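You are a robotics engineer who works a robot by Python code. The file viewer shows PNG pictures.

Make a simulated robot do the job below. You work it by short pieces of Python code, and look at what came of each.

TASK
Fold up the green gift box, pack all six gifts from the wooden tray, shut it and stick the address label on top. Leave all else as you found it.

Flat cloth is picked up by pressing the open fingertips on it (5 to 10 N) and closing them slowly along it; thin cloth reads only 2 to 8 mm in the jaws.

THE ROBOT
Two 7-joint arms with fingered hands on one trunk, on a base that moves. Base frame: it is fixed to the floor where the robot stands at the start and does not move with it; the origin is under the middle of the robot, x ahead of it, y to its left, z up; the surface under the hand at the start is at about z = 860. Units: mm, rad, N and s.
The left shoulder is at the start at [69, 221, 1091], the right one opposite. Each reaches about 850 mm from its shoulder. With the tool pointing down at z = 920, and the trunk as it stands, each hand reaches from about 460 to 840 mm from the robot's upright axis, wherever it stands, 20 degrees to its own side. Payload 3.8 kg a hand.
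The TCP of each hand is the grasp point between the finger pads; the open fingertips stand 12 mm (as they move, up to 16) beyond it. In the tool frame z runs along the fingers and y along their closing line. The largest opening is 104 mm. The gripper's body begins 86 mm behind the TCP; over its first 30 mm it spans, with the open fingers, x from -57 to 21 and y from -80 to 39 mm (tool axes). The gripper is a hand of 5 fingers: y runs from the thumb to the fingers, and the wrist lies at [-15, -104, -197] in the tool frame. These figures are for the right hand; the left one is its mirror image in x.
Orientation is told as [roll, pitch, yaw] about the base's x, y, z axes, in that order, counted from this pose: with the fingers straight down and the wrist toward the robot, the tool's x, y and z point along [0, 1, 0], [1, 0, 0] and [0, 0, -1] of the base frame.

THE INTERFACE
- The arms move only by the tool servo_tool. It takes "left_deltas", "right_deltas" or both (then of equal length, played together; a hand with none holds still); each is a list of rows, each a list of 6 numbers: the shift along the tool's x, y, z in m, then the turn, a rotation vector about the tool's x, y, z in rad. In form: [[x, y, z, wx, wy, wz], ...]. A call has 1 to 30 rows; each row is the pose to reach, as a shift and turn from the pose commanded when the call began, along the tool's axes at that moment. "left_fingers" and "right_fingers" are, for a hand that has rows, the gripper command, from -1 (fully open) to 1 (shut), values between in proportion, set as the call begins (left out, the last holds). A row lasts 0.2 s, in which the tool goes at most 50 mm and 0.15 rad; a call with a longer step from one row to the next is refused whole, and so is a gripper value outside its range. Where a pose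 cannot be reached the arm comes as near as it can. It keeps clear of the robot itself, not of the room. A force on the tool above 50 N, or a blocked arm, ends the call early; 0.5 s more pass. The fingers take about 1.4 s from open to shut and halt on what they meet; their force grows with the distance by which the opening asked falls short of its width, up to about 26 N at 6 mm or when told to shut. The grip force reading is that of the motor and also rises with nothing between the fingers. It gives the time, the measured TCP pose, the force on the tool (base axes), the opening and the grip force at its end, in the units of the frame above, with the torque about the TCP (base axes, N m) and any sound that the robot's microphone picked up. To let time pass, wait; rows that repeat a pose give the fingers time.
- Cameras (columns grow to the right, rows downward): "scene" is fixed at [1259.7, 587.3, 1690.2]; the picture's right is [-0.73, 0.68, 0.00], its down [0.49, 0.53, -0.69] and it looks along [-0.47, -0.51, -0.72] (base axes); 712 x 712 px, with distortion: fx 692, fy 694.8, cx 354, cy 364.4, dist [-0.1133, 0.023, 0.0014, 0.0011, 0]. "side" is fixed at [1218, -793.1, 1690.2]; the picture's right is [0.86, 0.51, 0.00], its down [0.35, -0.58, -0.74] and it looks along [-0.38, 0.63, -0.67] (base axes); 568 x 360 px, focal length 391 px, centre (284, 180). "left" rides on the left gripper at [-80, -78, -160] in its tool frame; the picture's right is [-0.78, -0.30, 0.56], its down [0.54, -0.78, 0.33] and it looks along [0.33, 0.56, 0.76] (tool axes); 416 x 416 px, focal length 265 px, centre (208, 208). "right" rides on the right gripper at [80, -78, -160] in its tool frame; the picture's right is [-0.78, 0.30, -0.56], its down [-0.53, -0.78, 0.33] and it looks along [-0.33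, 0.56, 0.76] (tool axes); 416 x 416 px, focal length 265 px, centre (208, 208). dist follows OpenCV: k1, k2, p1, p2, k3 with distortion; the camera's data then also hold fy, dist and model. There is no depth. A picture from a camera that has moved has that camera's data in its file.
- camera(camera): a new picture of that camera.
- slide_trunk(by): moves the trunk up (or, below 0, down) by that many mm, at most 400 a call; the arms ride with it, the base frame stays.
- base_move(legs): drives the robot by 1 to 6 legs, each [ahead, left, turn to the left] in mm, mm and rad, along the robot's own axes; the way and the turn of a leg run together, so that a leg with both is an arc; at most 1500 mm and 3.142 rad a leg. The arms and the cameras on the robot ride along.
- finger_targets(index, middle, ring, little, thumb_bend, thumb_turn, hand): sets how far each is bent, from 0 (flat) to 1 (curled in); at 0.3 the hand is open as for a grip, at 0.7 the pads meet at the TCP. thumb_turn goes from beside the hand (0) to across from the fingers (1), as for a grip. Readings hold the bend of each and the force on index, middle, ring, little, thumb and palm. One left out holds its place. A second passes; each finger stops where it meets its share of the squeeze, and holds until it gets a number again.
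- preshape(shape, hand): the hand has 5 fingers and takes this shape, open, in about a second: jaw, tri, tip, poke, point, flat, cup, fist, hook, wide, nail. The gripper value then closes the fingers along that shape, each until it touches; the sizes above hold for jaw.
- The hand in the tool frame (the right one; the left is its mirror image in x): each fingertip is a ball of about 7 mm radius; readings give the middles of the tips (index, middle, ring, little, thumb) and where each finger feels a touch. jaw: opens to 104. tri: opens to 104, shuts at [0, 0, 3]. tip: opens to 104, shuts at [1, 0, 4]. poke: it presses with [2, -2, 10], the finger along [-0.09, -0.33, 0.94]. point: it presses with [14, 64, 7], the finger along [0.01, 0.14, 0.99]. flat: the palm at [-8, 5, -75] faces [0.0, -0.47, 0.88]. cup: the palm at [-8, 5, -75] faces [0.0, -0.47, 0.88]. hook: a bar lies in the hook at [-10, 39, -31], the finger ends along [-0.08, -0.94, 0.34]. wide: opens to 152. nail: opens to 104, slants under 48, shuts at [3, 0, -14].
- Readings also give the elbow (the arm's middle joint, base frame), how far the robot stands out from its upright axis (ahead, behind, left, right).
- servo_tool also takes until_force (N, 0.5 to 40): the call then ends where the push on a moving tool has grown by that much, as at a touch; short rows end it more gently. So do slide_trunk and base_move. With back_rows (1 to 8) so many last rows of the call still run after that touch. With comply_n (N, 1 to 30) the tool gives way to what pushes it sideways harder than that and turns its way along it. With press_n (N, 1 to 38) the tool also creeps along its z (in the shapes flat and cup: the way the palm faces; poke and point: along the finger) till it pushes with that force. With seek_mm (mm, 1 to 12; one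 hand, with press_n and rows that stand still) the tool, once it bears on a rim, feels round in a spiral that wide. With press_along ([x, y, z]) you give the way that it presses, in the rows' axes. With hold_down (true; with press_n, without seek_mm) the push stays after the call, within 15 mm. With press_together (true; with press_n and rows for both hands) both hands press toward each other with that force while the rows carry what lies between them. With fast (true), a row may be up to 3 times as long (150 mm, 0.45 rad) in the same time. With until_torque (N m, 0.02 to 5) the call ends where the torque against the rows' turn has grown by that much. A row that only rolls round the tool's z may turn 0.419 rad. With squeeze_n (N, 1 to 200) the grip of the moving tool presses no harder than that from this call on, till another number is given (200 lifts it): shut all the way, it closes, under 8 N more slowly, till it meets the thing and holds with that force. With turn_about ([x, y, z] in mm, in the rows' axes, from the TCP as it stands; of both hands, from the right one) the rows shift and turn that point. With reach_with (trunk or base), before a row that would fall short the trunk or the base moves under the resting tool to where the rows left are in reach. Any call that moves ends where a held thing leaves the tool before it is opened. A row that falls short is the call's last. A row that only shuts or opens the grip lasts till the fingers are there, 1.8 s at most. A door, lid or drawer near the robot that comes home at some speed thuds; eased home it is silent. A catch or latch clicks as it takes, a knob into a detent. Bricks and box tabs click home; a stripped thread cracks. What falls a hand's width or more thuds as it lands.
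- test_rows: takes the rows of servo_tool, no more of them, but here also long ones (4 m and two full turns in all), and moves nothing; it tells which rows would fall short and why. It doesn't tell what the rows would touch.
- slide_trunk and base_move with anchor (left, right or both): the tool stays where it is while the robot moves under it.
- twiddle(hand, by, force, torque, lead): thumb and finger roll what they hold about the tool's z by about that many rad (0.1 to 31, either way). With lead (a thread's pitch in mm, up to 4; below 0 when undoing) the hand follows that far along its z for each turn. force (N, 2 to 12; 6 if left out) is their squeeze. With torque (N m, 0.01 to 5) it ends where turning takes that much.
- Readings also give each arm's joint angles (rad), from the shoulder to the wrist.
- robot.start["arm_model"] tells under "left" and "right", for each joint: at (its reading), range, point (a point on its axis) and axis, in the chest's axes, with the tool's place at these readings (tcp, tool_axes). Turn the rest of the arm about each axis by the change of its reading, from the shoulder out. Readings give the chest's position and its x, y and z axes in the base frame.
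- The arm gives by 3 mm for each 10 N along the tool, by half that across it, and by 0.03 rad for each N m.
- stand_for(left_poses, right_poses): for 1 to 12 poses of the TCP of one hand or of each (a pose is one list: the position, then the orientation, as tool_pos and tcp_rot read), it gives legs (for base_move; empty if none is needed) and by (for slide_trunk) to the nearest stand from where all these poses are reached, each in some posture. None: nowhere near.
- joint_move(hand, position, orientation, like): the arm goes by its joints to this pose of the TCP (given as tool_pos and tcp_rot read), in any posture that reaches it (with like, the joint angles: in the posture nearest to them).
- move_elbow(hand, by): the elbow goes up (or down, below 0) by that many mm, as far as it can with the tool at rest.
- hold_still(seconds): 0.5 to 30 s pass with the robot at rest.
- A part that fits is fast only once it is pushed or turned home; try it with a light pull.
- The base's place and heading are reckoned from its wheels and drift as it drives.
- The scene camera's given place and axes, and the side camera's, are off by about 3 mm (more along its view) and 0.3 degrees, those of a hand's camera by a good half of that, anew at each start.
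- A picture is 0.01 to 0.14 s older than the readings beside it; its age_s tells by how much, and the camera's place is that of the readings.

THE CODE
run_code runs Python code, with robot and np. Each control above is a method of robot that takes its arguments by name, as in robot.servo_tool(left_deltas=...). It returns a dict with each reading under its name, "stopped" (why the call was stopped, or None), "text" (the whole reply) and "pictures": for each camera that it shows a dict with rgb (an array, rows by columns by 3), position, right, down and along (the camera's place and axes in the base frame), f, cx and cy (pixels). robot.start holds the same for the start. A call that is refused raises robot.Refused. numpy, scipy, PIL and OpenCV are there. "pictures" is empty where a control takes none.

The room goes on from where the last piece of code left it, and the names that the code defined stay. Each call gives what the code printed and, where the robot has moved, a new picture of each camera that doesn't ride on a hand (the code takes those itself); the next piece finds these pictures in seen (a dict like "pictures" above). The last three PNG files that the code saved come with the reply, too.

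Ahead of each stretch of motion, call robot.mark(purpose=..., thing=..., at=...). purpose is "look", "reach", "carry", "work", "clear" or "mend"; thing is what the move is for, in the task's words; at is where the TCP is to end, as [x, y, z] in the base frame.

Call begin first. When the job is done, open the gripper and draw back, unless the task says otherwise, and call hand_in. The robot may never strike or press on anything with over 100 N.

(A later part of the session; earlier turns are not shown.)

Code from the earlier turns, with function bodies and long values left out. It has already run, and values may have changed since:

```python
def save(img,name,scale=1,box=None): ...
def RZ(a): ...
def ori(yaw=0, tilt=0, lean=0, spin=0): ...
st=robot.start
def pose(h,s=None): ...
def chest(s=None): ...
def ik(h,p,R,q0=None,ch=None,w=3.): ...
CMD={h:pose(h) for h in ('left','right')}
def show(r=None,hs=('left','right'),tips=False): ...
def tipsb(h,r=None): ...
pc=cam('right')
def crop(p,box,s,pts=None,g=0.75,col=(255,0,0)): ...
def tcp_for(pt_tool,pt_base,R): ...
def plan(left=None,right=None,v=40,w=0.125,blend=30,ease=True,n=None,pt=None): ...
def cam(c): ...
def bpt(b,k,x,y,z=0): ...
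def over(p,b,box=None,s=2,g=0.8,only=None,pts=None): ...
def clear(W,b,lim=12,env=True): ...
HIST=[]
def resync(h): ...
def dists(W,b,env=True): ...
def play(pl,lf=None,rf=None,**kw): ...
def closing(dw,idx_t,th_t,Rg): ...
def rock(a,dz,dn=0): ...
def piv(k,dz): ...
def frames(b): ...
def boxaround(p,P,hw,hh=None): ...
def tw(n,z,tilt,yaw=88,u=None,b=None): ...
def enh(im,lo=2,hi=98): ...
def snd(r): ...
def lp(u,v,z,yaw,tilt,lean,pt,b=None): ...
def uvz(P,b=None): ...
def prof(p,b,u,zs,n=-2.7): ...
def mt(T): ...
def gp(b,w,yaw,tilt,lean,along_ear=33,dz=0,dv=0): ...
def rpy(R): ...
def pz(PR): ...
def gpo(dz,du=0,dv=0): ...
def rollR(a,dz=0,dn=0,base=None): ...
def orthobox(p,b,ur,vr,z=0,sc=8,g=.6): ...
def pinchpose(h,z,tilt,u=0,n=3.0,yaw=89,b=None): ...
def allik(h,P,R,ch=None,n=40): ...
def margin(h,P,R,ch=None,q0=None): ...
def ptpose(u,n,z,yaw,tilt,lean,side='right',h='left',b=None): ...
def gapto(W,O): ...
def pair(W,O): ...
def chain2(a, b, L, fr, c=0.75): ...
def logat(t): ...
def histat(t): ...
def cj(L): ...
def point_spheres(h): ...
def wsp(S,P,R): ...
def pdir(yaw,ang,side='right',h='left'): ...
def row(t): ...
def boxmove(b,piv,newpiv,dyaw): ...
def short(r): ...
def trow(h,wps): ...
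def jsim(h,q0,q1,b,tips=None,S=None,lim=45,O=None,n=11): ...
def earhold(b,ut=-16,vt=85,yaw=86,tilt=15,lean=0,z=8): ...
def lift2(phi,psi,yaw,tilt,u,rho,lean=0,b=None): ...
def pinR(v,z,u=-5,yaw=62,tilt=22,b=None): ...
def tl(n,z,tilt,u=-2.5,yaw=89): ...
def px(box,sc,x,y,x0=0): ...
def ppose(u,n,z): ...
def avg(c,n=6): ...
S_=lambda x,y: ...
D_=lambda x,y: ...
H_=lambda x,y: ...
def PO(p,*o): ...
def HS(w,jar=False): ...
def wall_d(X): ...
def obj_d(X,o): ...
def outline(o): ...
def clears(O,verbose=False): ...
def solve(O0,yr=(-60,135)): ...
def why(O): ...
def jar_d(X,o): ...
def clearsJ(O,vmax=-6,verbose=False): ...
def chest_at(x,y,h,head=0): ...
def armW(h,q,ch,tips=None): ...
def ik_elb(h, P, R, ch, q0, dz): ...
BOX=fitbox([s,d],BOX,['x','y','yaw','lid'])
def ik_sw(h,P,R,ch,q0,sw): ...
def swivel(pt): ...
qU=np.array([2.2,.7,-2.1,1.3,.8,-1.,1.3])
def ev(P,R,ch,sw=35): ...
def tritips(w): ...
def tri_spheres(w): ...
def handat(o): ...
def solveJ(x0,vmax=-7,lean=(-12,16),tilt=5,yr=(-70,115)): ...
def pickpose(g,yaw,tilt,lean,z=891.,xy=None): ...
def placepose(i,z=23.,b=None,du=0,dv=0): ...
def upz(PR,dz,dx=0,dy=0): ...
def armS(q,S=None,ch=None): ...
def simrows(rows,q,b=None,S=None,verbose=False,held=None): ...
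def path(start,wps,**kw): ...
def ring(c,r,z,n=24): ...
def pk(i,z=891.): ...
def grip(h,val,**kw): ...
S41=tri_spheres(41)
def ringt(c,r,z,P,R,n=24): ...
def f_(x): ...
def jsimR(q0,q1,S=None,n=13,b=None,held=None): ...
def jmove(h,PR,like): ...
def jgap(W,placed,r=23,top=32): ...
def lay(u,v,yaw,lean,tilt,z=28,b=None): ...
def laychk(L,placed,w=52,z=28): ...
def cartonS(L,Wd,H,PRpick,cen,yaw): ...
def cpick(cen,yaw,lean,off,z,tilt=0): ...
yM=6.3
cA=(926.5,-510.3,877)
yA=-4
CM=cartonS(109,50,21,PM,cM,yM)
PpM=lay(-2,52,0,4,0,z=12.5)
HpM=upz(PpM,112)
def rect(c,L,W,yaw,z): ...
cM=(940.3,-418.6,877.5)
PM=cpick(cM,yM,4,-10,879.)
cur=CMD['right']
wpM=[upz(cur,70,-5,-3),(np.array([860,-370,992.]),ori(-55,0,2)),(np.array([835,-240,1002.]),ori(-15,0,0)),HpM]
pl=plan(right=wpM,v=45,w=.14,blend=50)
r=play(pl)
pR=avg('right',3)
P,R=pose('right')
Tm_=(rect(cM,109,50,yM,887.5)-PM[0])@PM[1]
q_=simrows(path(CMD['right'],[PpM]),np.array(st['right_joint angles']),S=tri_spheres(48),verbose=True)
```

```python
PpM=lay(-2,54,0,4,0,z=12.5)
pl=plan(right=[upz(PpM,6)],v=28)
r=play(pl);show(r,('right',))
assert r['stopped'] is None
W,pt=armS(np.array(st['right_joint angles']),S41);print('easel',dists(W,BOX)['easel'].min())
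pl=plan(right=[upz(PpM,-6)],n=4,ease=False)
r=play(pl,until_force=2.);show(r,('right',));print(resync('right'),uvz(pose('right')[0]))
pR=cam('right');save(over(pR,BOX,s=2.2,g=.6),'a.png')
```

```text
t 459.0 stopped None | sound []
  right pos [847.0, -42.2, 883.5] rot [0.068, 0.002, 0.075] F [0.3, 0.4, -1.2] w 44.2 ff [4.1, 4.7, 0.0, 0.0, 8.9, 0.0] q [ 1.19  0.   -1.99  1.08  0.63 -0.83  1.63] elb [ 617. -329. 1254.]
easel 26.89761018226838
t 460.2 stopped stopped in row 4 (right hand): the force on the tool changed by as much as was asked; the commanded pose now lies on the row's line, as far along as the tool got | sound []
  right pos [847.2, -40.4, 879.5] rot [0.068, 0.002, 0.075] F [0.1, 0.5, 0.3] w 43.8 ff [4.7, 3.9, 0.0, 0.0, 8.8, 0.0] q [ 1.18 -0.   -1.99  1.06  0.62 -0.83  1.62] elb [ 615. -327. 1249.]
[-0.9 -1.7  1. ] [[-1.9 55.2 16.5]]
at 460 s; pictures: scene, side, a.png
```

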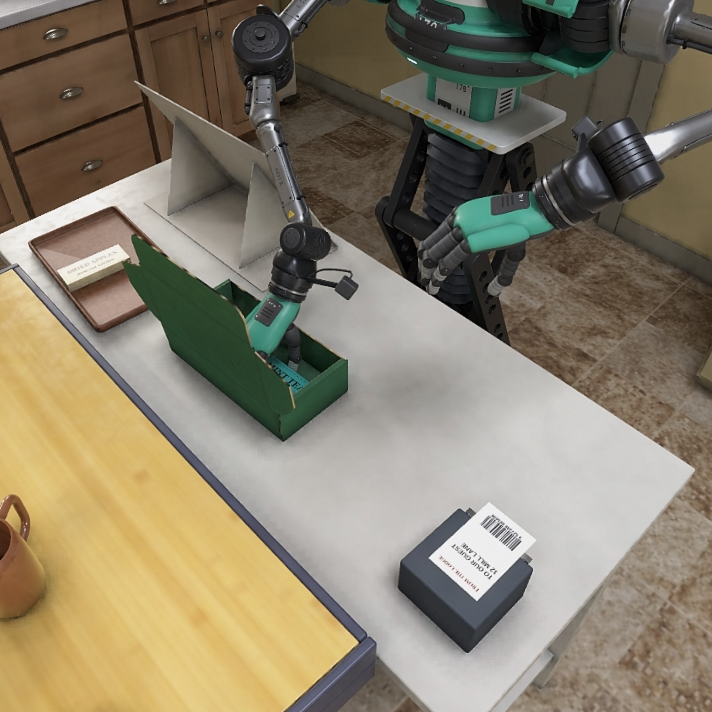

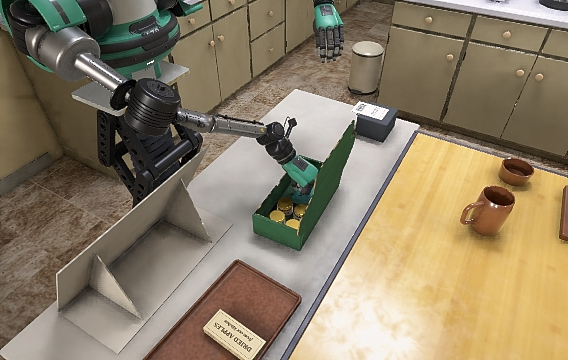

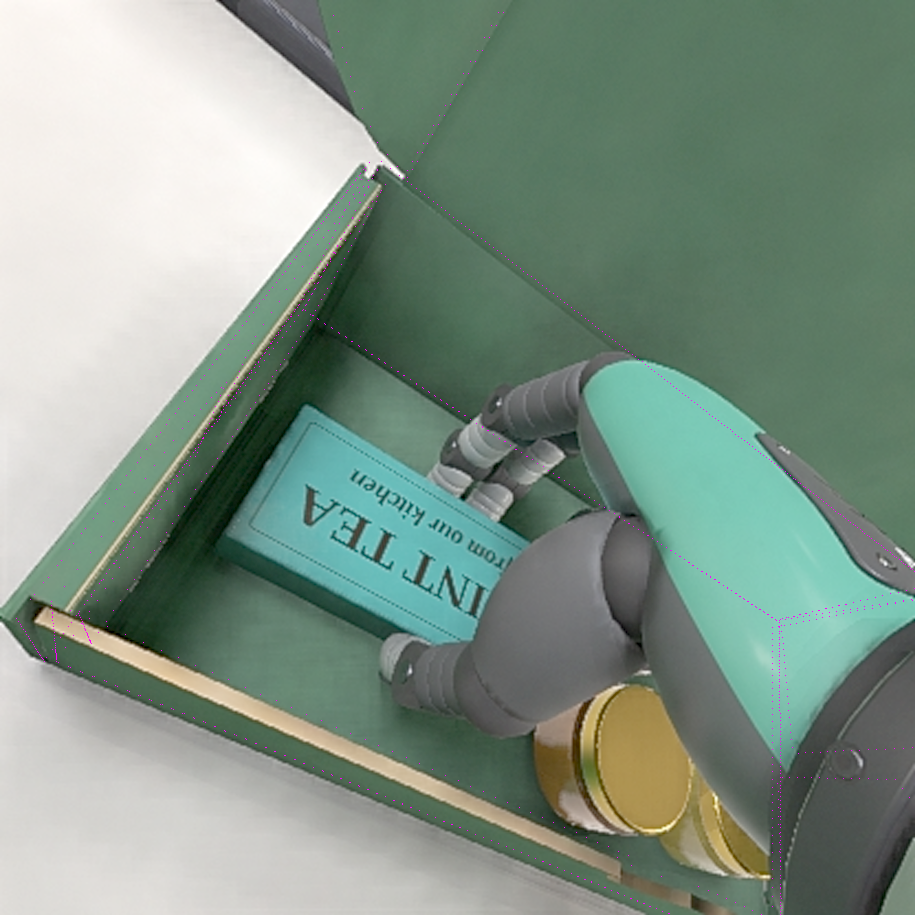

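```python
cur=CMD['right']
cA=(926.5,-511.6,877)
PA=cpick(cA,yA,7,-8,879.);HA=upz(PA,75,-12,-2)
E0=(np.array([835,-290,995.]),ori(-42,0,0))
wpb=[upz(cur,95,-2,0),(np.array([832,-150,995.]),ori(-12,0,0)),E0]
pl=plan(right=wpb,v=45,w=.14,blend=45)
q0=simrows(pl['right'],np.array(st['right_joint angles']),S=tri_spheres(58),verbose=True)
q1,e=ik_sw('right',*HA,chest(),qU,44);print(q1.round(2),e)
jsimR(q0,q1,tri_spheres(58),n=9)
q_=simrows(path(HA,[upz(PA,30),PA]),q1,S=tri_spheres(74),verbose=True)
CA=cartonS(128.6,54.5,20,PA,cA,yA)
PpA=lay(-3,-58,0,7,0,z=43.5);HpA=upz(PpA,82)
wpA=[upz(PA,70,-5,0),(np.array([858,-390,992.]),ori(-58,0,3)),(np.array([838,-270,1002.]),ori(-18,0,2)),HpA]
q_=simrows(path(PA,wpA,v=45,w=.14,blend=50),q_,S=tri_spheres(52),held=CA,verbose=True)
q_=simrows(path(HpA,[PpA]),q_,S=tri_spheres(52),held=CA,verbose=True)
```

```text
[846. -42. 900.] easel 34 lid 12 walls 9 lim 0.43 sw 7 [ 1.22  0.03 -1.98  1.14  0.63 -0.87  1.63]
    [845. -42. 936.] easel 56 lid 16 walls 17 lim 0.48 sw 8 [ 1.3   0.08 -1.95  1.26  0.68 -0.94  1.62]
    [842. -61. 973.] easel 78 lid 24 walls 36 lim 0.56 sw 8 [ 1.37  0.16 -1.92  1.41  0.71 -1.04  1.65]
    [ 838. -101.  986.] easel 79 lid 34 walls 45 lim 0.64 sw 9 [ 1.41  0.25 -1.92  1.53  0.71 -1.14  1.72]
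    [ 834. -143.  992.] easel 70 lid 44 walls 49 lim 0.64 sw 9 [ 1.43  0.34 -1.93  1.62  0.71 -1.23  1.8 ]
    [ 833. -183.  995.] easel 60 lid 52 walls 51 lim 0.63 sw 9 [ 1.44  0.42 -1.93  1.67  0.72 -1.3   1.88]
    [ 833. -219.  995.] easel 54 lid 57 walls 47 lim 0.64 sw 9 [ 1.44  0.48 -1.93  1.7   0.73 -1.36  1.95]
    [ 834. -254.  995.] easel 52 lid 61 walls 47 lim 0.61 sw 9 [ 1.43  0.54 -1.92  1.71  0.75 -1.4   2.01]
    [ 835. -279.  995.] easel 53 lid 66 walls 50 lim 0.58 sw 9 [ 1.43  0.58 -1.92  1.71  0.76 -1.43  2.05]
    [ 835. -290.  995.] easel 54 lid 70 walls 54 lim 0.57 sw 9 [ 1.43  0.6  -1.92  1.71  0.77 -1.44  2.07]
{'easel': 34.0, 'lid': 13.0, 'walls': 9.0, 'lim': 0.43, 'err': 0.0, 'reach': 554.0} end sw 10 [ 1.43  0.6  -1.92  1.71  0.77 -1.44  2.07]
[ 1.57  0.48 -2.42  1.02  1.41 -1.17  2.4 ] 7.981630088944521e-06
   [ 835. -290.  995.] [ -0.   0. -42.] easel 54 lid 70 walls 54 table 123 sw 9
   [ 839. -315.  977.] [ -1.   1. -48.] easel 55 lid 79 walls 54 table 104 sw 13
   [ 845. -341.  962.] [ -2.   2. -54.] easel 58 lid 60 walls 67 table 89 sw 17
   [ 851. -369.  951.] [ -3.   2. -61.] easel 66 lid 55 walls 86 table 78 sw 22
   [ 859. -397.  944.] [ -2.   2. -68.] easel 76 lid 57 walls 110 table 71 sw 26
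   [ 868. -426.  941.] [ -1.   1. -74.] easel 83 lid 64 walls 137 table 68 sw 30
   [ 879. -455.  942.] [  1.   1. -81.] easel 90 lid 89 walls 167 table 70 sw 35
   [ 892. -484.  948.] [  3.   0. -88.] easel 99 lid 123 walls 198 table 75 sw 39
   [ 906. -513.  958.] [  7.   0. -94.] easel 109 lid 144 walls 230 table 84 sw 43
    [ 915. -512.  921.] easel 84 lid 119 walls 204 lim 0.17 sw 45 [ 1.43  0.39 -2.39  0.81  1.44 -1.13  2.35]
    [ 918. -511.  883.] easel 49 lid 102 walls 178 lim 0.21 sw 45 [ 1.27  0.29 -2.36  0.55  1.48 -1.08  2.26]
{'easel': 50.0, 'lid': 103.0, 'walls': 179.0, 'lim': 0.17, 'err': 0.0, 'reach': 613.0} end sw 46 [ 1.27  0.29 -2.36  0.55  1.48 -1.08  2.26]
    [ 917. -511.  902.] easel 68 lid 109 walls 191 lim 0.19 sw 45 [ 1.36  0.35 -2.38  0.7   1.45 -1.1   2.31]
    [ 912. -506.  937.] easel 95 lid 125 walls 212 lim 0.16 sw 44 [ 1.5   0.43 -2.4   0.93  1.41 -1.14  2.37]
    [ 900. -483.  962.] easel 109 lid 130 walls 202 lim 0.13 sw 43 [ 1.63  0.49 -2.44  1.17  1.34 -1.15  2.4 ]
    [ 889. -458.  970.] easel 101 lid 112 walls 179 lim 0.11 sw 43 [ 1.69  0.51 -2.46  1.32  1.27 -1.14  2.41]
    [ 877. -432.  978.] easel 90 lid 104 walls 153 lim 0.09 sw 42 [ 1.75  0.52 -2.48  1.45  1.2  -1.13  2.4 ]
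    [ 866. -407.  986.] easel 82 lid 76 walls 123 lim 0.08 sw 42 [ 1.8   0.52 -2.49  1.56  1.15 -1.11  2.38]
    [ 858. -383.  992.] easel 74 lid 59 walls 95 lim 0.07 sw 41 [ 1.83  0.51 -2.49  1.64  1.09 -1.09  2.35]
    [ 853. -360.  994.] easel 66 lid 53 walls 71 lim 0.07 sw 41 [ 1.85  0.5  -2.5   1.7   1.04 -1.06  2.32]
    [ 849. -338.  996.] easel 59 lid 35 walls 52 lim 0.07 sw 41 [ 1.86  0.48 -2.5   1.74  0.99 -1.02  2.28]
    [ 845. -315.  998.] easel 54 lid 38 walls 41 lim 0.07 sw 42 [ 1.87  0.47 -2.5   1.77  0.94 -0.98  2.23]
    [ 842. -292. 1000.] easel 50 lid 46 walls 41 lim 0.07 sw 42 [ 1.88  0.45 -2.5   1.8   0.89 -0.94  2.18]
    [ 841. -264. 1000.] easel 49 lid 51 walls 43 lim 0.08 sw 42 [ 1.88  0.42 -2.49  1.8   0.85 -0.88  2.13]
    [ 844. -230.  999.] easel 49 lid 42 walls 44 lim 0.10 sw 42 [ 1.86  0.37 -2.47  1.77  0.82 -0.81  2.08]
    [ 849. -192.  995.] easel 54 lid 31 walls 43 lim 0.12 sw 41 [ 1.83  0.31 -2.44  1.71  0.8  -0.72  2.02]
    [ 853. -165.  993.] easel 60 lid 24 walls 41 lim 0.14 sw 42 [ 1.81  0.27 -2.43  1.66  0.8  -0.65  1.98]
    [ 855. -154.  992.] easel 63 lid 21 walls 44 lim 0.14 sw 42 [ 1.8   0.25 -2.43  1.63  0.8  -0.62  1.96]
{'easel': 49.0, 'lid': 21.0, 'walls': 41.0, 'lim': 0.07, 'err': 0.0, 'reach': 603.0} end sw 42 [ 1.8   0.25 -2.43  1.63  0.8  -0.62  1.96]
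    [ 855. -154.  965.] easel 46 lid 19 walls 22 lim 0.14 sw 41 [ 1.72  0.24 -2.43  1.58  0.74 -0.61  1.99]
    [ 855. -154.  938.] easel 31 lid 16 walls 15 lim 0.14 sw 40 [ 1.64  0.22 -2.43  1.51  0.68 -0.6   2.02]
    [ 855. -154.  910.] easel 22 lid 14 walls 12 lim 0.14 sw 39 [ 1.57  0.2  -2.43  1.43  0.62 -0.59  2.04]
{'easel': 22.0, 'lid': 15.0, 'walls': 12.0, 'lim': 0.14, 'err': 0.0, 'reach': 507.0} end sw 40 [ 1.57  0.2  -2.43  1.43  0.62 -0.59  2.04]
at 460 s; pictures: none, as the robot has not moved
```

```python
robot.mark(purpose='clear',thing='mint tea carton (gift)',at=[float(x) for x in upz(cur,95,-2,0)[0].round()])
r=grip('right',-0.11);show(r,('right',))
assert r['right_grip_width']>54
robot.mark(purpose='reach',thing='dried apples carton (gift)',at=[float(x) for x in PA[0].round()])
r=play(pl);show(r,('right',))
assert r['stopped'] is None
q1,e=ik_sw('right',*HA,chest(),qU,42)
jsimR(st['right_joint angles'],q1,tri_spheres(58),n=5)
r=jmove('right',HA,q1);show(r,('right',));print(resync('right'))
pR=avg('right',3);save(crop(pR,(0,70,300,400),3.2,pts=np.vstack([rect(cA,128.6,54.5,yA,886)])),'a.png')
q_=simrows(path(CMD['right'],[upz(PA,30),PA]),np.array(st['right_joint angles']),S=tri_spheres(74),verbose=True)
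```

```text
t 461.7 stopped None | sound []
  right pos [846.9, -43.0, 879.7] rot [0.068, 0.002, 0.075] F [-0.4, 0.0, 0.5] w 57.7 ff [0.0, 0.0, 0.0, 0.0, 0.0, 0.1] q [ 1.18  0.   -1.99  1.06  0.62 -0.83  1.63] elb [ 616. -329. 1251.]
t 464.1 stopped None | sound []
  right pos [835.4, -291.7, 995.8] rot [-0.002, 0.008, -0.732] F [0.7, -0.3, 0.3] w 57.7 ff [0.1, 0.0, 0.1, 0.0, 0.0, 0.0] q [ 1.42  0.61 -1.9   1.71  0.77 -1.44  2.05] elb [ 600. -497. 1323.]
   [ 835. -290.  996.] [ -0.   0. -42.] easel 56 lid 70 walls 54 table 123 sw 9
   [ 846. -341.  963.] [ -2.   2. -54.] easel 60 lid 59 walls 68 table 90 sw 16
   [ 860. -396.  946.] [ -2.   2. -68.] easel 77 lid 58 walls 110 table 73 sw 25
   [ 880. -454.  943.] [  1.   1. -81.] easel 90 lid 90 walls 167 table 71 sw 33
   [ 906. -513.  958.] [  7.   0. -94.] easel 108 lid 144 walls 230 table 84 sw 41
t 465.8 stopped None | sound []
  right pos [906.5, -513.0, 957.6] rot [0.119, -0.003, -1.641] F [-0.5, 0.3, 0.5] w 57.7 ff [0.0, 0.0, 0.0, 0.0, 0.0, 0.0] q [ 1.52  0.52 -2.29  1.02  1.31 -1.23  2.38] elb [ 614. -478. 1340.]
[-0.5 -0.2 -0. ]
    [ 915. -512.  921.] easel 79 lid 118 walls 204 lim 0.29 sw 38 [ 1.4   0.43 -2.27  0.81  1.33 -1.17  2.34]
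    [ 918. -511.  883.] easel 47 lid 102 walls 178 lim 0.32 sw 39 [ 1.25  0.31 -2.24  0.55  1.37 -1.11  2.25]
{'easel': 47.0, 'lid': 103.0, 'walls': 179.0, 'lim': 0.29, 'err': 0.0, 'reach': 613.0} end sw 39 [ 1.25  0.31 -2.24  0.55  1.37 -1.11  2.25]
at 466 s; pictures: scene, side, a.png
```

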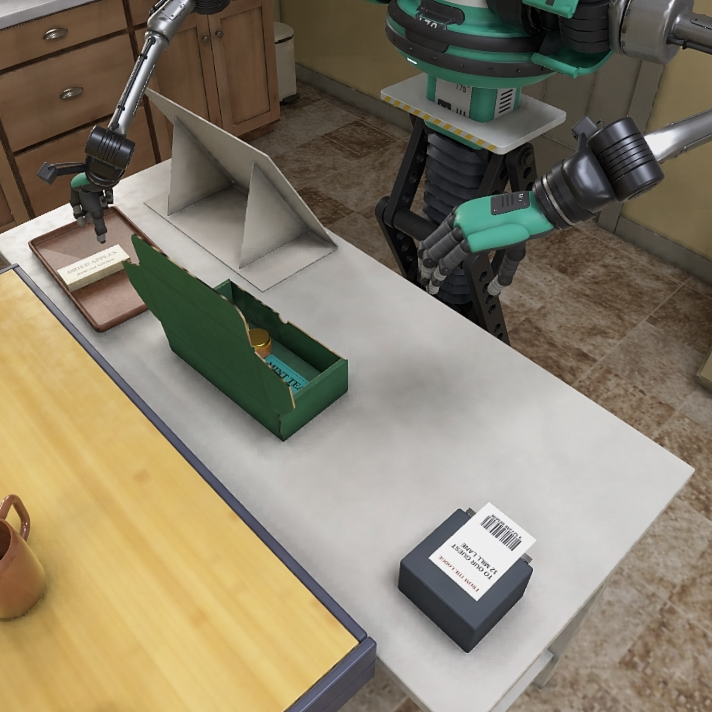

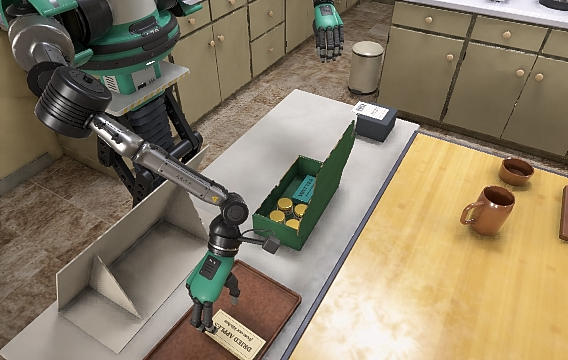

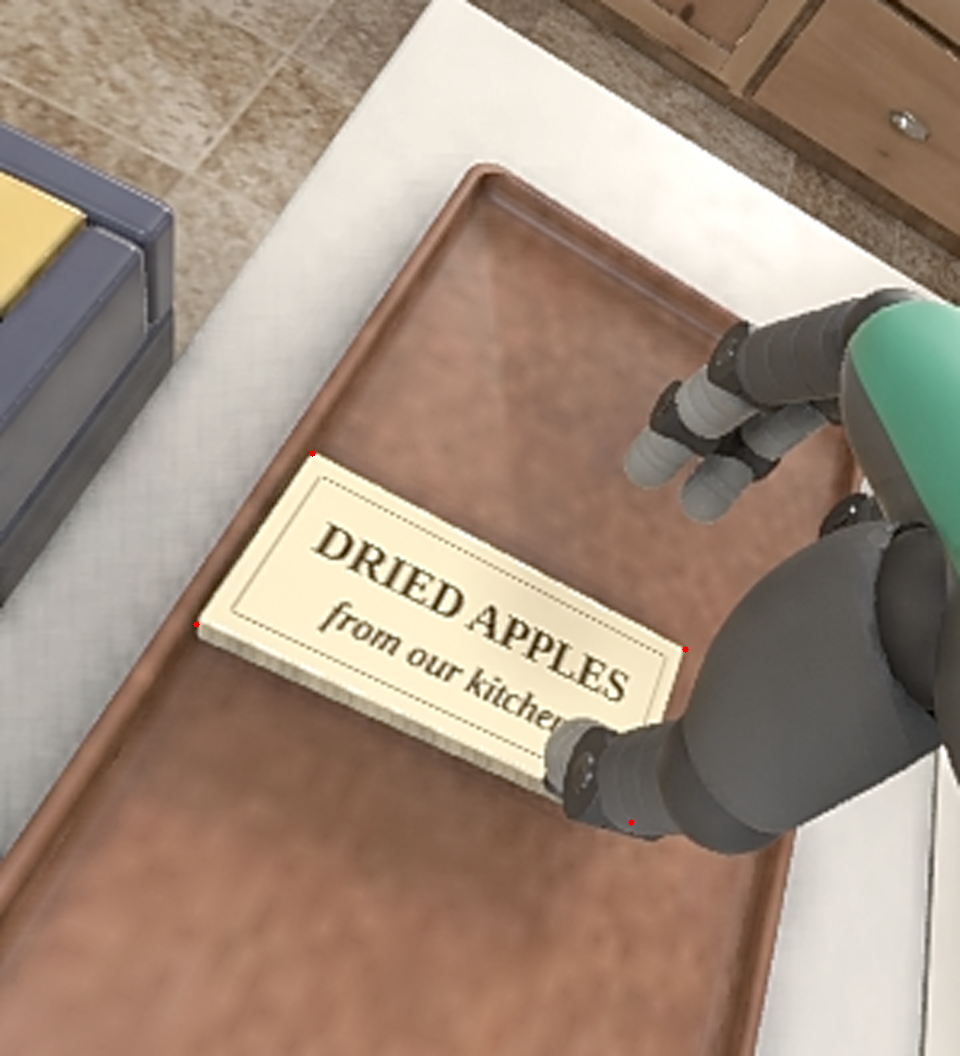

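```python
pl=plan(right=[upz(PA,35),PA],v=24,blend=20)
r=play(pl,rf=-0.4);show(r,('right',));print(tipsb('right').round(1))
assert r['stopped'] is None and max(r['right_finger forces'])<.6
r=grip('right',1,squeeze_n=9);show(r,('right',));print(r['right_fingertips'],r['right_touch'])
pR=avg('right',3);save(crop(pR,(60,150,300,380),4,pts=tipsb('right'),g=.7),'a.png')
print(resync('right'));cur=CMD['right']
PpA=lay(-3,-56,-2,7,0,z=43.5);HpA=upz(PpA,82)
wpA=[upz(cur,70,-5,0),(np.array([858,-390,992.]),ori(-58,0,3)),(np.array([838,-270,1002.]),ori(-18,0,2)),HpA]
pl=plan(right=wpA,v=45,w=.14,blend=50)
q_=simrows(pl['right'],np.array(st['right_joint angles']),S=tri_spheres(52),held=CA)
q_=simrows(path(HpA,[PpA]),q_,S=tri_spheres(52),held=CA,verbose=True)
```

```text
t 467.3 stopped None | sound []
  right pos [918.9, -510.4, 882.2] rot [0.128, 0.006, -1.642] F [1.0, 0.1, -0.4] w 73.4 ff [0.1, 0.0, 0.1, 0.1, 0.0, 0.0] q [ 1.23  0.34 -2.11  0.57  1.24 -1.14  2.25] elb [ 613. -430. 1260.]
[[ 924.6 -553.4  879.3]
 [ 907.4 -552.8  876.1]
 [ 887.3 -501.5  934.7]
 [ 874.7 -500.   939.6]
 [ 922.7 -465.   879.4]]
t 469.0 stopped None | sound []
  right pos [919.0, -512.1, 881.9] rot [0.128, 0.005, -1.642] F [0.1, -0.2, 1.1] w 49.1 ff [4.5, 4.5, 0.0, 0.0, 9.0, 0.0] q [ 1.23  0.34 -2.11  0.57  1.24 -1.14  2.25] elb [ 609. -428. 1256.]
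[[9.2, 31.1, 3.9], [-9.3, 31.7, 3.8], [-25.7, -7.0, -60.0], [-35.6, -8.0, -65.3], [0.2, -34.3, 3.6]] [[9.0, 26.0, 4.6], [-9.1, 25.8, 4.2], None, None, [-0.4, -29.5, 3.1]]
[-0.4  1.4  1.1]
{'easel': 49.0, 'lid': 22.0, 'walls': 41.0, 'lim': 0.31, 'err': 0.0, 'reach': 602.0} end sw 27 [ 1.64  0.37 -2.2   1.63  0.78 -0.78  1.78]
    [ 854. -152.  965.] easel 42 lid 19 walls 23 lim 0.36 sw 26 [ 1.58  0.35 -2.21  1.57  0.72 -0.76  1.81]
    [ 854. -152.  938.] easel 27 lid 17 walls 16 lim 0.35 sw 26 [ 1.51  0.32 -2.22  1.51  0.67 -0.73  1.84]
    [ 854. -152.  910.] easel 19 lid 15 walls 12 lim 0.34 sw 25 [ 1.45  0.29 -2.22  1.43  0.62 -0.7   1.86]
{'easel': 20.0, 'lid': 15.0, 'walls': 12.0, 'lim': 0.34, 'err': 0.0, 'reach': 507.0} end sw 26 [ 1.45  0.29 -2.22  1.43  0.62 -0.7   1.86]
at 469 s; pictures: scene, side, a.png
```

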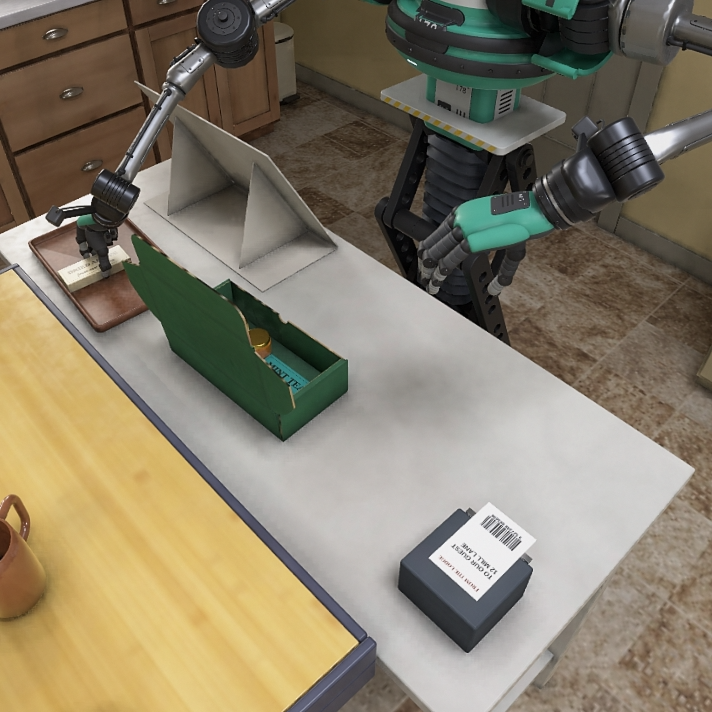

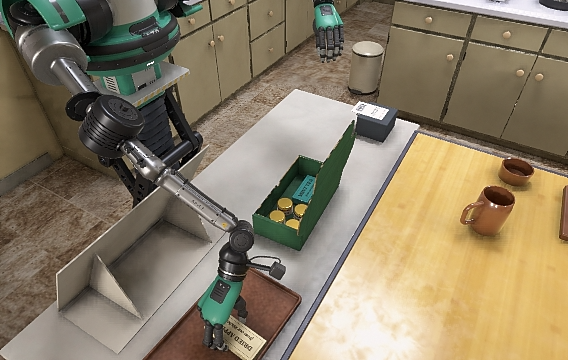

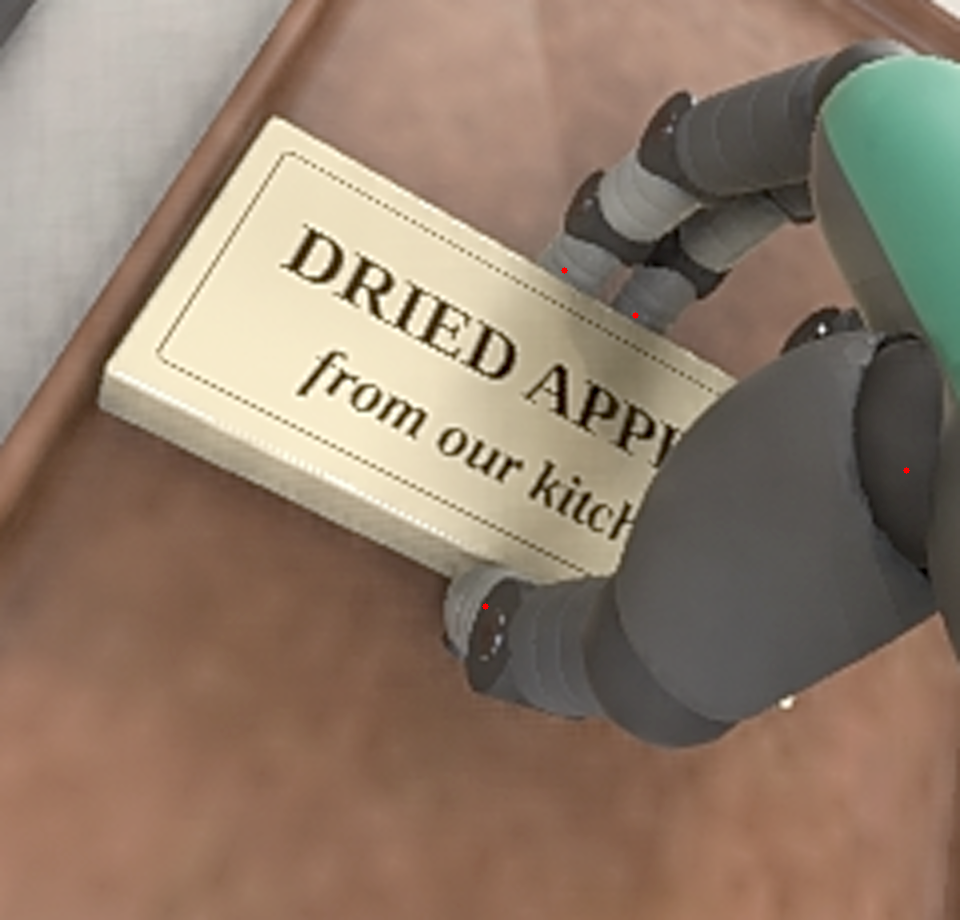

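```python
robot.mark(purpose='carry',thing='dried apples carton (gift)',at=[float(x) for x in PpA[0].round()])
r=play(pl);show(r,('right',));print(resync('right'))
pR=avg('right',3)
P,R=pose('right');Tm_=(rect(cA,128.6,54.5,yA,886.5)-PA[0])@PA[1]
save(over(pR,BOX,s=2.4,g=.65,pts=P+Tm_@R.T),'a.png')
q_=simrows(path(CMD['right'],[PpA]),np.array(st['right_joint angles']),S=tri_spheres(52),held=CA,verbose=True)
print(uvz(PpA[0]+Tm_@PpA[1].T))
```

```text
t 472.6 stopped None | sound []
  right pos [853.7, -151.8, 991.2] rot [0.121, 0.006, 0.042] F [-0.5, -0.3, -0.5] w 49.0 ff [4.5, 4.4, 0.0, 0.0, 9.0, 0.0] q [ 1.6   0.39 -2.16  1.62  0.76 -0.8   1.74] elb [ 631. -443. 1364.]
[-0.1 -0.4  0.6]
    [ 854. -152.  965.] easel 42 lid 20 walls 23 lim 0.40 sw 23 [ 1.54  0.37 -2.17  1.56  0.71 -0.77  1.77]
    [ 854. -152.  937.] easel 26 lid 17 walls 16 lim 0.39 sw 23 [ 1.48  0.34 -2.18  1.5   0.65 -0.74  1.8 ]
    [ 854. -152.  910.] easel 19 lid 15 walls 12 lim 0.38 sw 23 [ 1.41  0.31 -2.18  1.42  0.6  -0.71  1.83]
{'easel': 19.0, 'lid': 15.0, 'walls': 12.0, 'lim': 0.38, 'err': 0.0, 'reach': 509.0} end sw 23 [ 1.41  0.31 -2.18  1.42  0.6  -0.71  1.83]
[[ -27.7   17.2   51. ]
 [  26.8   15.3   51. ]
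 [  22.3 -113.2   51. ]
 [ -32.2 -111.3   51. ]]
at 473 s; pictures: scene, side, a.png
```

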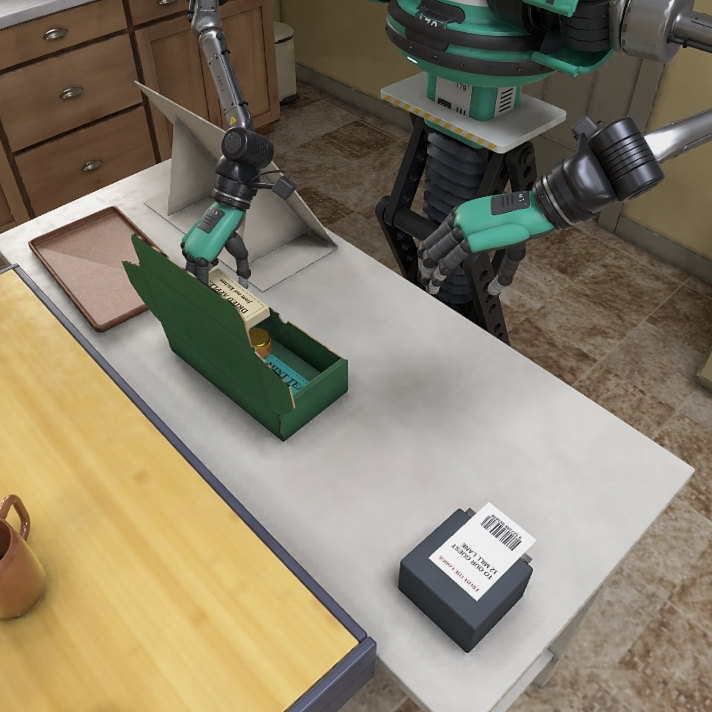

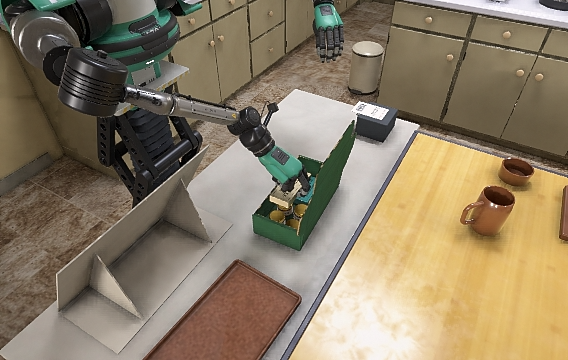

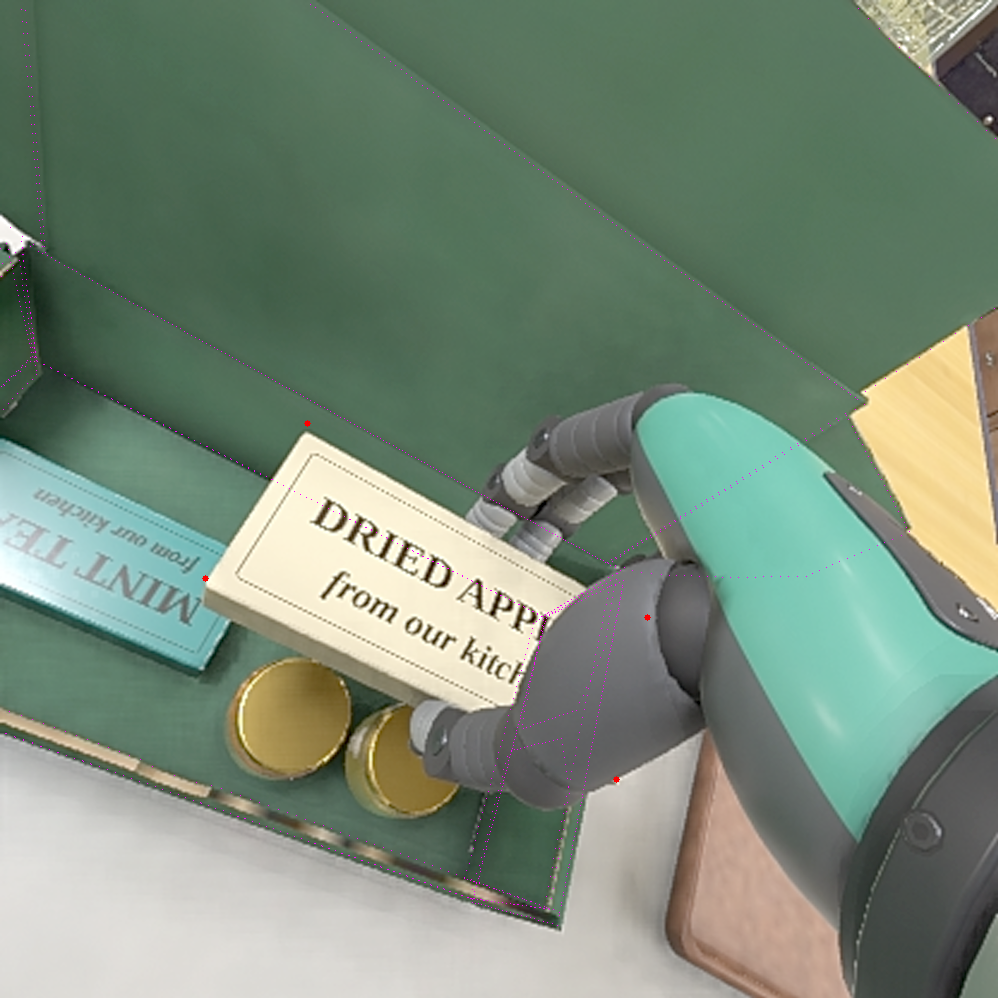

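```python
PpA=lay(-2,-56,-2,7,0,z=43.5)
pl=plan(right=[upz(PpA,6)],v=26)
r=play(pl);show(r,('right',))
assert r['stopped'] is None
W,pt=armS(np.array(st['right_joint angles']),S41);print('easel',dists(W,BOX)['easel'].min())
pl=plan(right=[upz(PpA,-6)],n=4,ease=False)
r=play(pl,until_force=2.);show(r,('right',));print(resync('right'),uvz(pose('right')[0]))
pR=cam('right');save(over(pR,BOX,s=2.2,g=.6),'a.png')
```

```text
t 473.6 stopped None | sound []
  right pos [855.7, -151.2, 915.0] rot [0.12, -0.003, 0.041] F [-0.1, -0.5, -1.6] w 48.7 ff [4.5, 4.5, 0.0, 0.0, 9.0, 0.0] q [ 1.42  0.32 -2.18  1.44  0.6  -0.73  1.83] elb [ 631. -421. 1312.]
easel 19.660111023226328
t 474.8 stopped stopped in row 4 (right hand): the force on the tool changed by as much as was asked; the commanded pose now lies on the row's line, as far along as the tool got | sound []
  right pos [855.0, -152.1, 910.3] rot [0.12, -0.003, 0.041] F [-0.5, -0.3, 0.8] w 48.7 ff [4.5, 4.5, 0.1, 0.0, 9.2, 0.0] q [ 1.41  0.32 -2.17  1.43  0.6  -0.72  1.82] elb [ 630. -422. 1308.]
[1.  0.5 0.6] [[ -2.5 -56.8  47.3]]
at 475 s; pictures: scene, side, a.png
```

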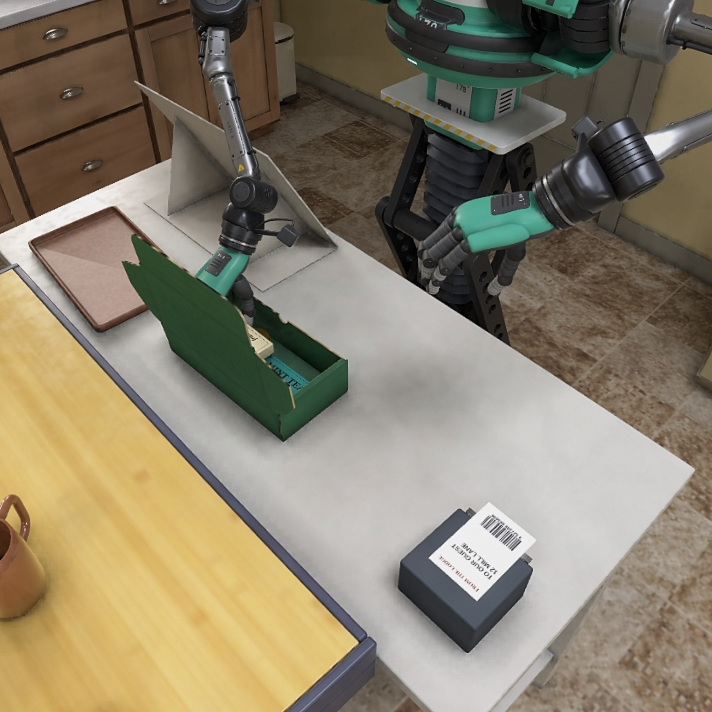

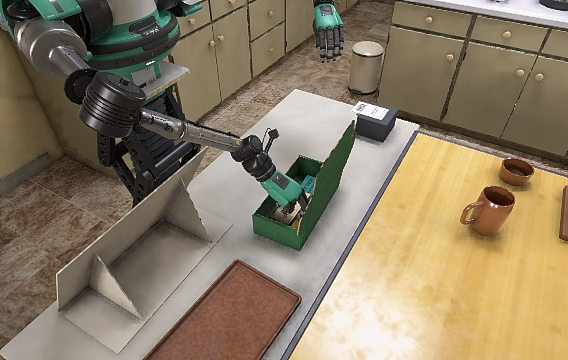

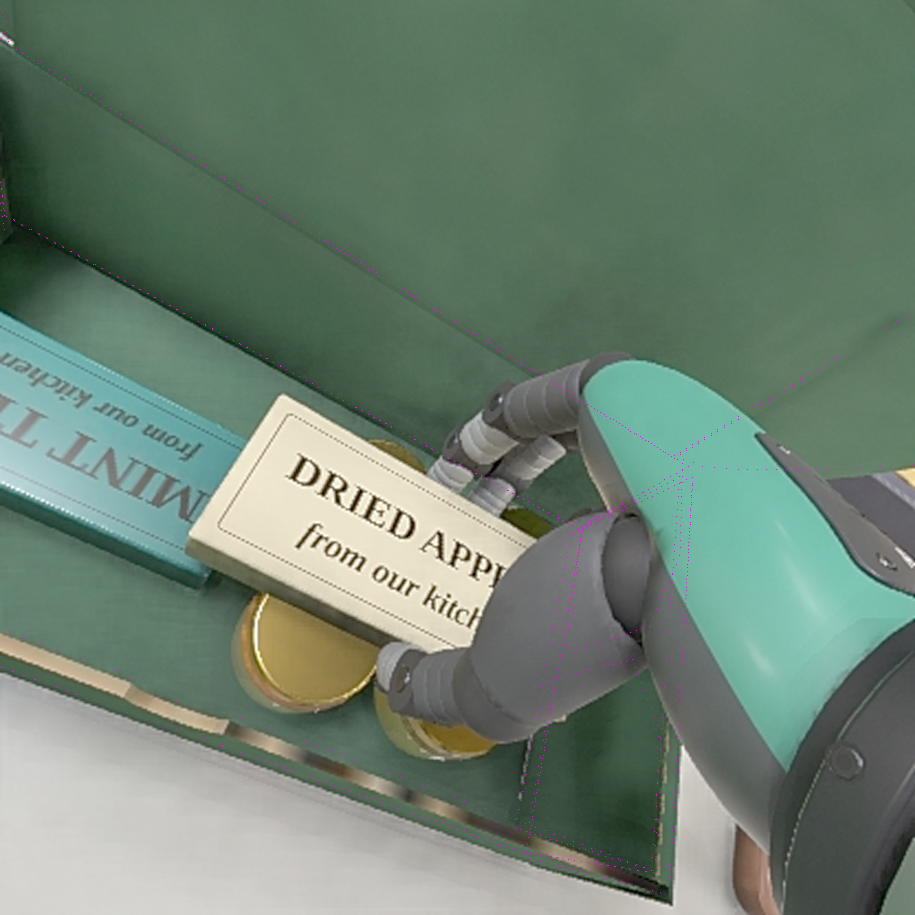

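```python
for nm in ['pc','pH','pr2','pr3','pl2','p_right']:
    print(nm,globals()[nm]['rgb'].shape,np.round(globals()[nm]['position']))
save(crop(pc,(0,0,416,416),2.6,g=1.),'a.png')
save(over(HIST[0][1],None,s=1.3),'b.png')
```

```text
pc (416, 416, 3) [ 237. -456. 1286.]
pH (416, 416, 3) [ 587.  193. 1259.]
pr2 (416, 416, 3) [ 451.   84. 1169.]
pr3 (416, 416, 3) [ 451.   84. 1169.]
pl2 (416, 416, 3) [ 379.  485. 1336.]
p_right (416, 416, 3) [ 446.   16. 1222.]
at 475 s; pictures: a.png, b.png
```

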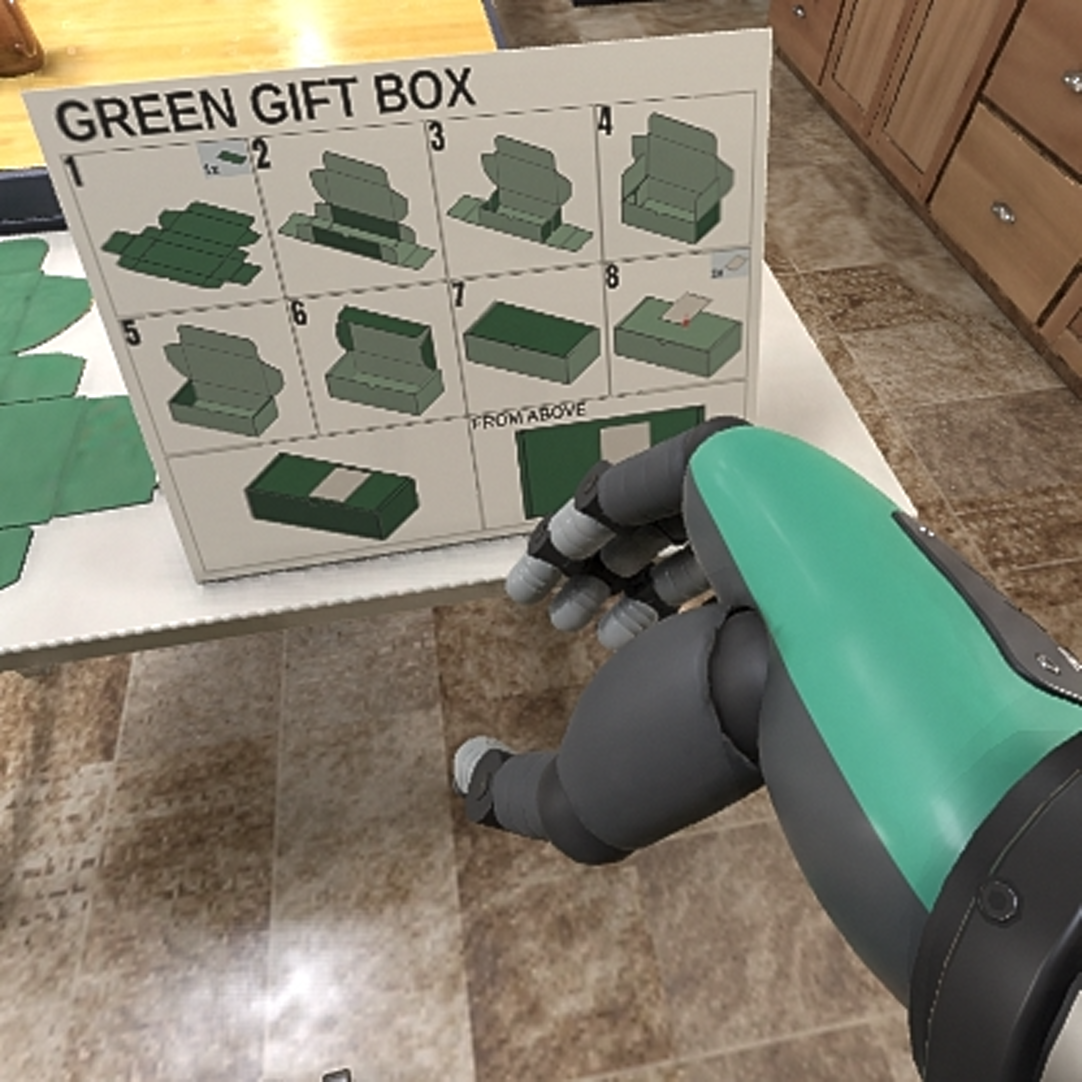

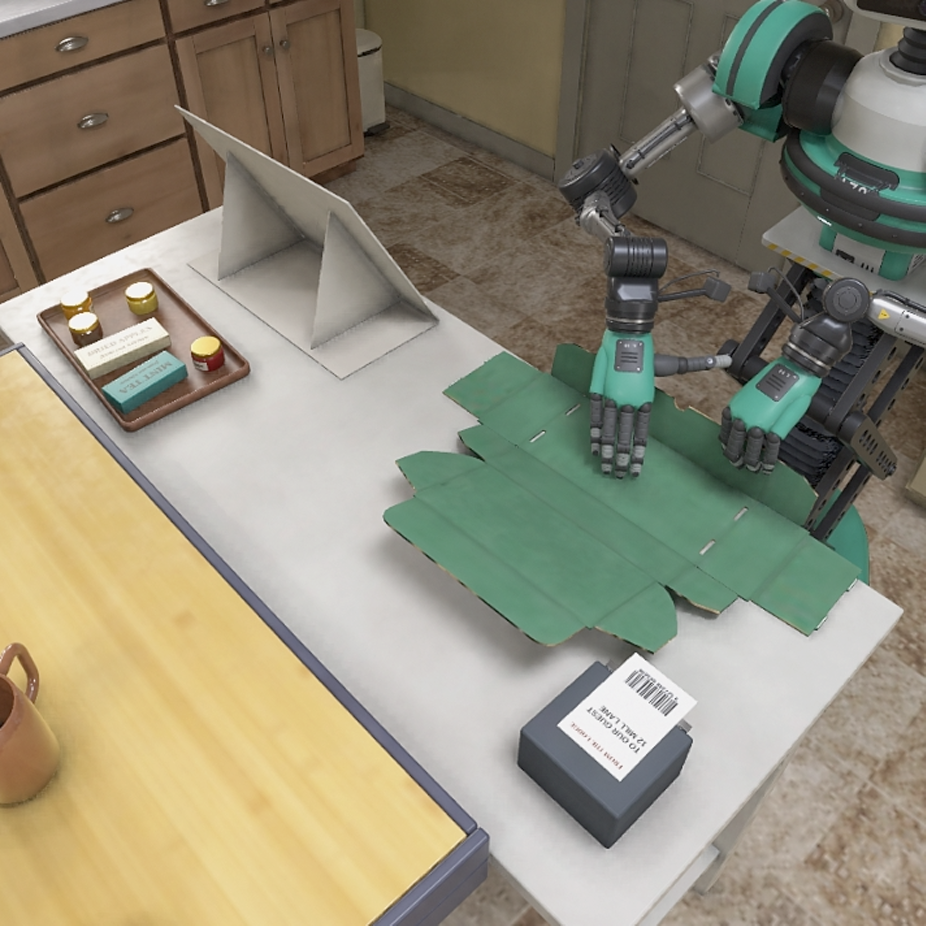

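```python
cur=CMD['right']
def bset(b=None,**kw): return dict(b or BOX,**kw)
def tuckpose(b,v,w,tilt):
    R=ori(b['yaw'],tilt,0);return tcp_for([0,0,3.8],bpt(b,'tuck',w,v,-1.5),R),R
def absang(b): return b['b']-90+b['lid']+b['tuck']
vT=-10
T0=tuckpose(BOX,vT,50,0);print(T0[0],bpt(BOX,'tuck',65,vT,0))
HT=upz(T0,38,-4)
wpb=[upz(cur,90,-2,2),(np.array([862,-125,1135.]),ori(4,0,0)),(HT[0]+[-25,0,4],HT[1]),HT]
pl=plan(right=wpb,v=45,w=.14,blend=35)
q0=simrows(pl['right'],np.array(st['right_joint angles']),S=tri_spheres(62),verbose=True)
rows=[]
for t in np.linspace(0,1,9):
    b_=bset(tuck=100*t,lid=BOX['lid']-18*t**2);PR=tuckpose(b_,vT,50,absang(b_)+4.6*(1-t)-12*t**2)
    q0,e,a,m=ik('right',*PR,q0);W,pt=armS(q0,tri_spheres(3));print(PR[0].round(),round(absang(b_)),round(e,1),round(m,2),q0.round(2),round(np.linalg.norm(pt[5]-pt[1])),clear(W,b_,25))
```

```text
[ 944.32  -98.48 1119.92] [ 944.03  -98.5  1131.19]
    [ 856. -151.  930.] easel 24 lid 13 walls 15 lim 0.40 sw 22 [ 1.46  0.34 -2.17  1.48  0.64 -0.75  1.81]
    [ 855. -150.  966.] easel 42 lid 16 walls 32 lim 0.41 sw 22 [ 1.54  0.37 -2.15  1.57  0.7  -0.79  1.77]
    [ 855. -147. 1008.] easel 74 lid 19 walls 69 lim 0.43 sw 23 [ 1.63  0.39 -2.13  1.65  0.8  -0.84  1.71]
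    [ 857. -141. 1050.] easel 112 lid 20 walls 110 lim 0.47 sw 23 [ 1.72  0.39 -2.1   1.68  0.91 -0.9   1.64]
    [ 859. -133. 1092.] easel 146 lid 20 walls 150 lim 0.51 sw 24 [ 1.79  0.37 -2.06  1.69  1.02 -0.97  1.55]
    [ 869. -123. 1131.] easel 182 lid 19 walls 187 lim 0.55 sw 24 [ 1.85  0.33 -2.01  1.64  1.13 -1.02  1.45]
    [ 900. -107. 1153.] easel 220 lid 12 walls 208 lim 0.60 sw 23 [ 1.84  0.25 -1.97  1.47  1.22 -1.03  1.32]
    [ 928.  -98. 1160.] easel 241 lid 23 walls 217 lim 0.59 sw 22 [ 1.81  0.19 -1.95  1.31  1.27 -1.01  1.21]
    [ 940.  -98. 1158.] easel 237 lid 30 walls 215 lim 0.56 sw 22 [ 1.79  0.16 -1.94  1.23  1.29 -1.    1.17]
{'easel': 24.0, 'lid': 12.0, 'walls': 16.0, 'lim': 0.4, 'err': 0.0, 'reach': 540.0} end sw 23 [ 1.79  0.16 -1.94  1.23  1.29 -1.    1.17]
[ 944.  -98. 1120.] -5 0.0 0.51 [ 1.73  0.14 -1.98  1.2   1.24 -0.95  1.19] 546 mid-tuck:0 thumb-tuck:0 idx-tuck:1 ring-tuck:15 lit-tuck:19
[ 934.  -99. 1120.] 8 0.0 0.51 [ 1.74  0.22 -2.02  1.44  0.87 -0.95  1.55] 505 mid-tuck:0 thumb-tuck:0 idx-tuck:1 ring-tuck:15 lit-tuck:19
[ 925. -100. 1117.] 19 0.0 0.48 [ 1.72  0.26 -2.05  1.59  0.54 -1.04  1.8 ] 477 mid-tuck:0 thumb-tuck:0 idx-tuck:1 ring-tuck:16 lit-tuck:19
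[ 919. -100. 1113.] 30 0.0 0.42 [ 1.68  0.25 -2.11  1.66  0.28 -1.15  1.99] 463 mid-tuck:0 thumb-tuck:0 idx-tuck:1 ring-tuck:16 lit-tuck:19
[ 915. -101. 1107.] 41 0.0 0.37 [ 1.63  0.23 -2.16  1.67  0.07 -1.27  2.12] 460 mid-tuck:0 thumb-tuck:0 idx-tuck:1 ring-tuck:16 lit-tuck:19
[ 914. -101. 1099.] 51 0.0 0.32 [ 1.57  0.19 -2.22  1.64 -0.09 -1.37  2.21] 467 mid-tuck:0 thumb-tuck:0 idx-tuck:1 ring-tuck:16 lit-tuck:19
[ 916. -101. 1091.] 60 0.0 0.27 [ 1.51  0.15 -2.27  1.57 -0.21 -1.45  2.29] 482 mid-tuck:0 thumb-tuck:0 idx-tuck:1 ring-tuck:16 lit-tuck:20
[ 921. -100. 1081.] 69 0.0 0.23 [ 1.45  0.1  -2.31  1.46 -0.31 -1.51  2.35] 501 mid-tuck:0 thumb-tuck:0 idx-tuck:1 ring-tuck:17 fore-easel:20 lit-tuck:20
[ 927. -100. 1071.] 77 0.0 0.19 [ 1.38  0.05 -2.34  1.34 -0.38 -1.55  2.4 ] 524 mid-tuck:-1 thumb-tuck:0 idx-tuck:1 fore-easel:6 ring-tuck:17 lit-tuck:20
at 475 s; pictures: none, as the robot has not moved
```

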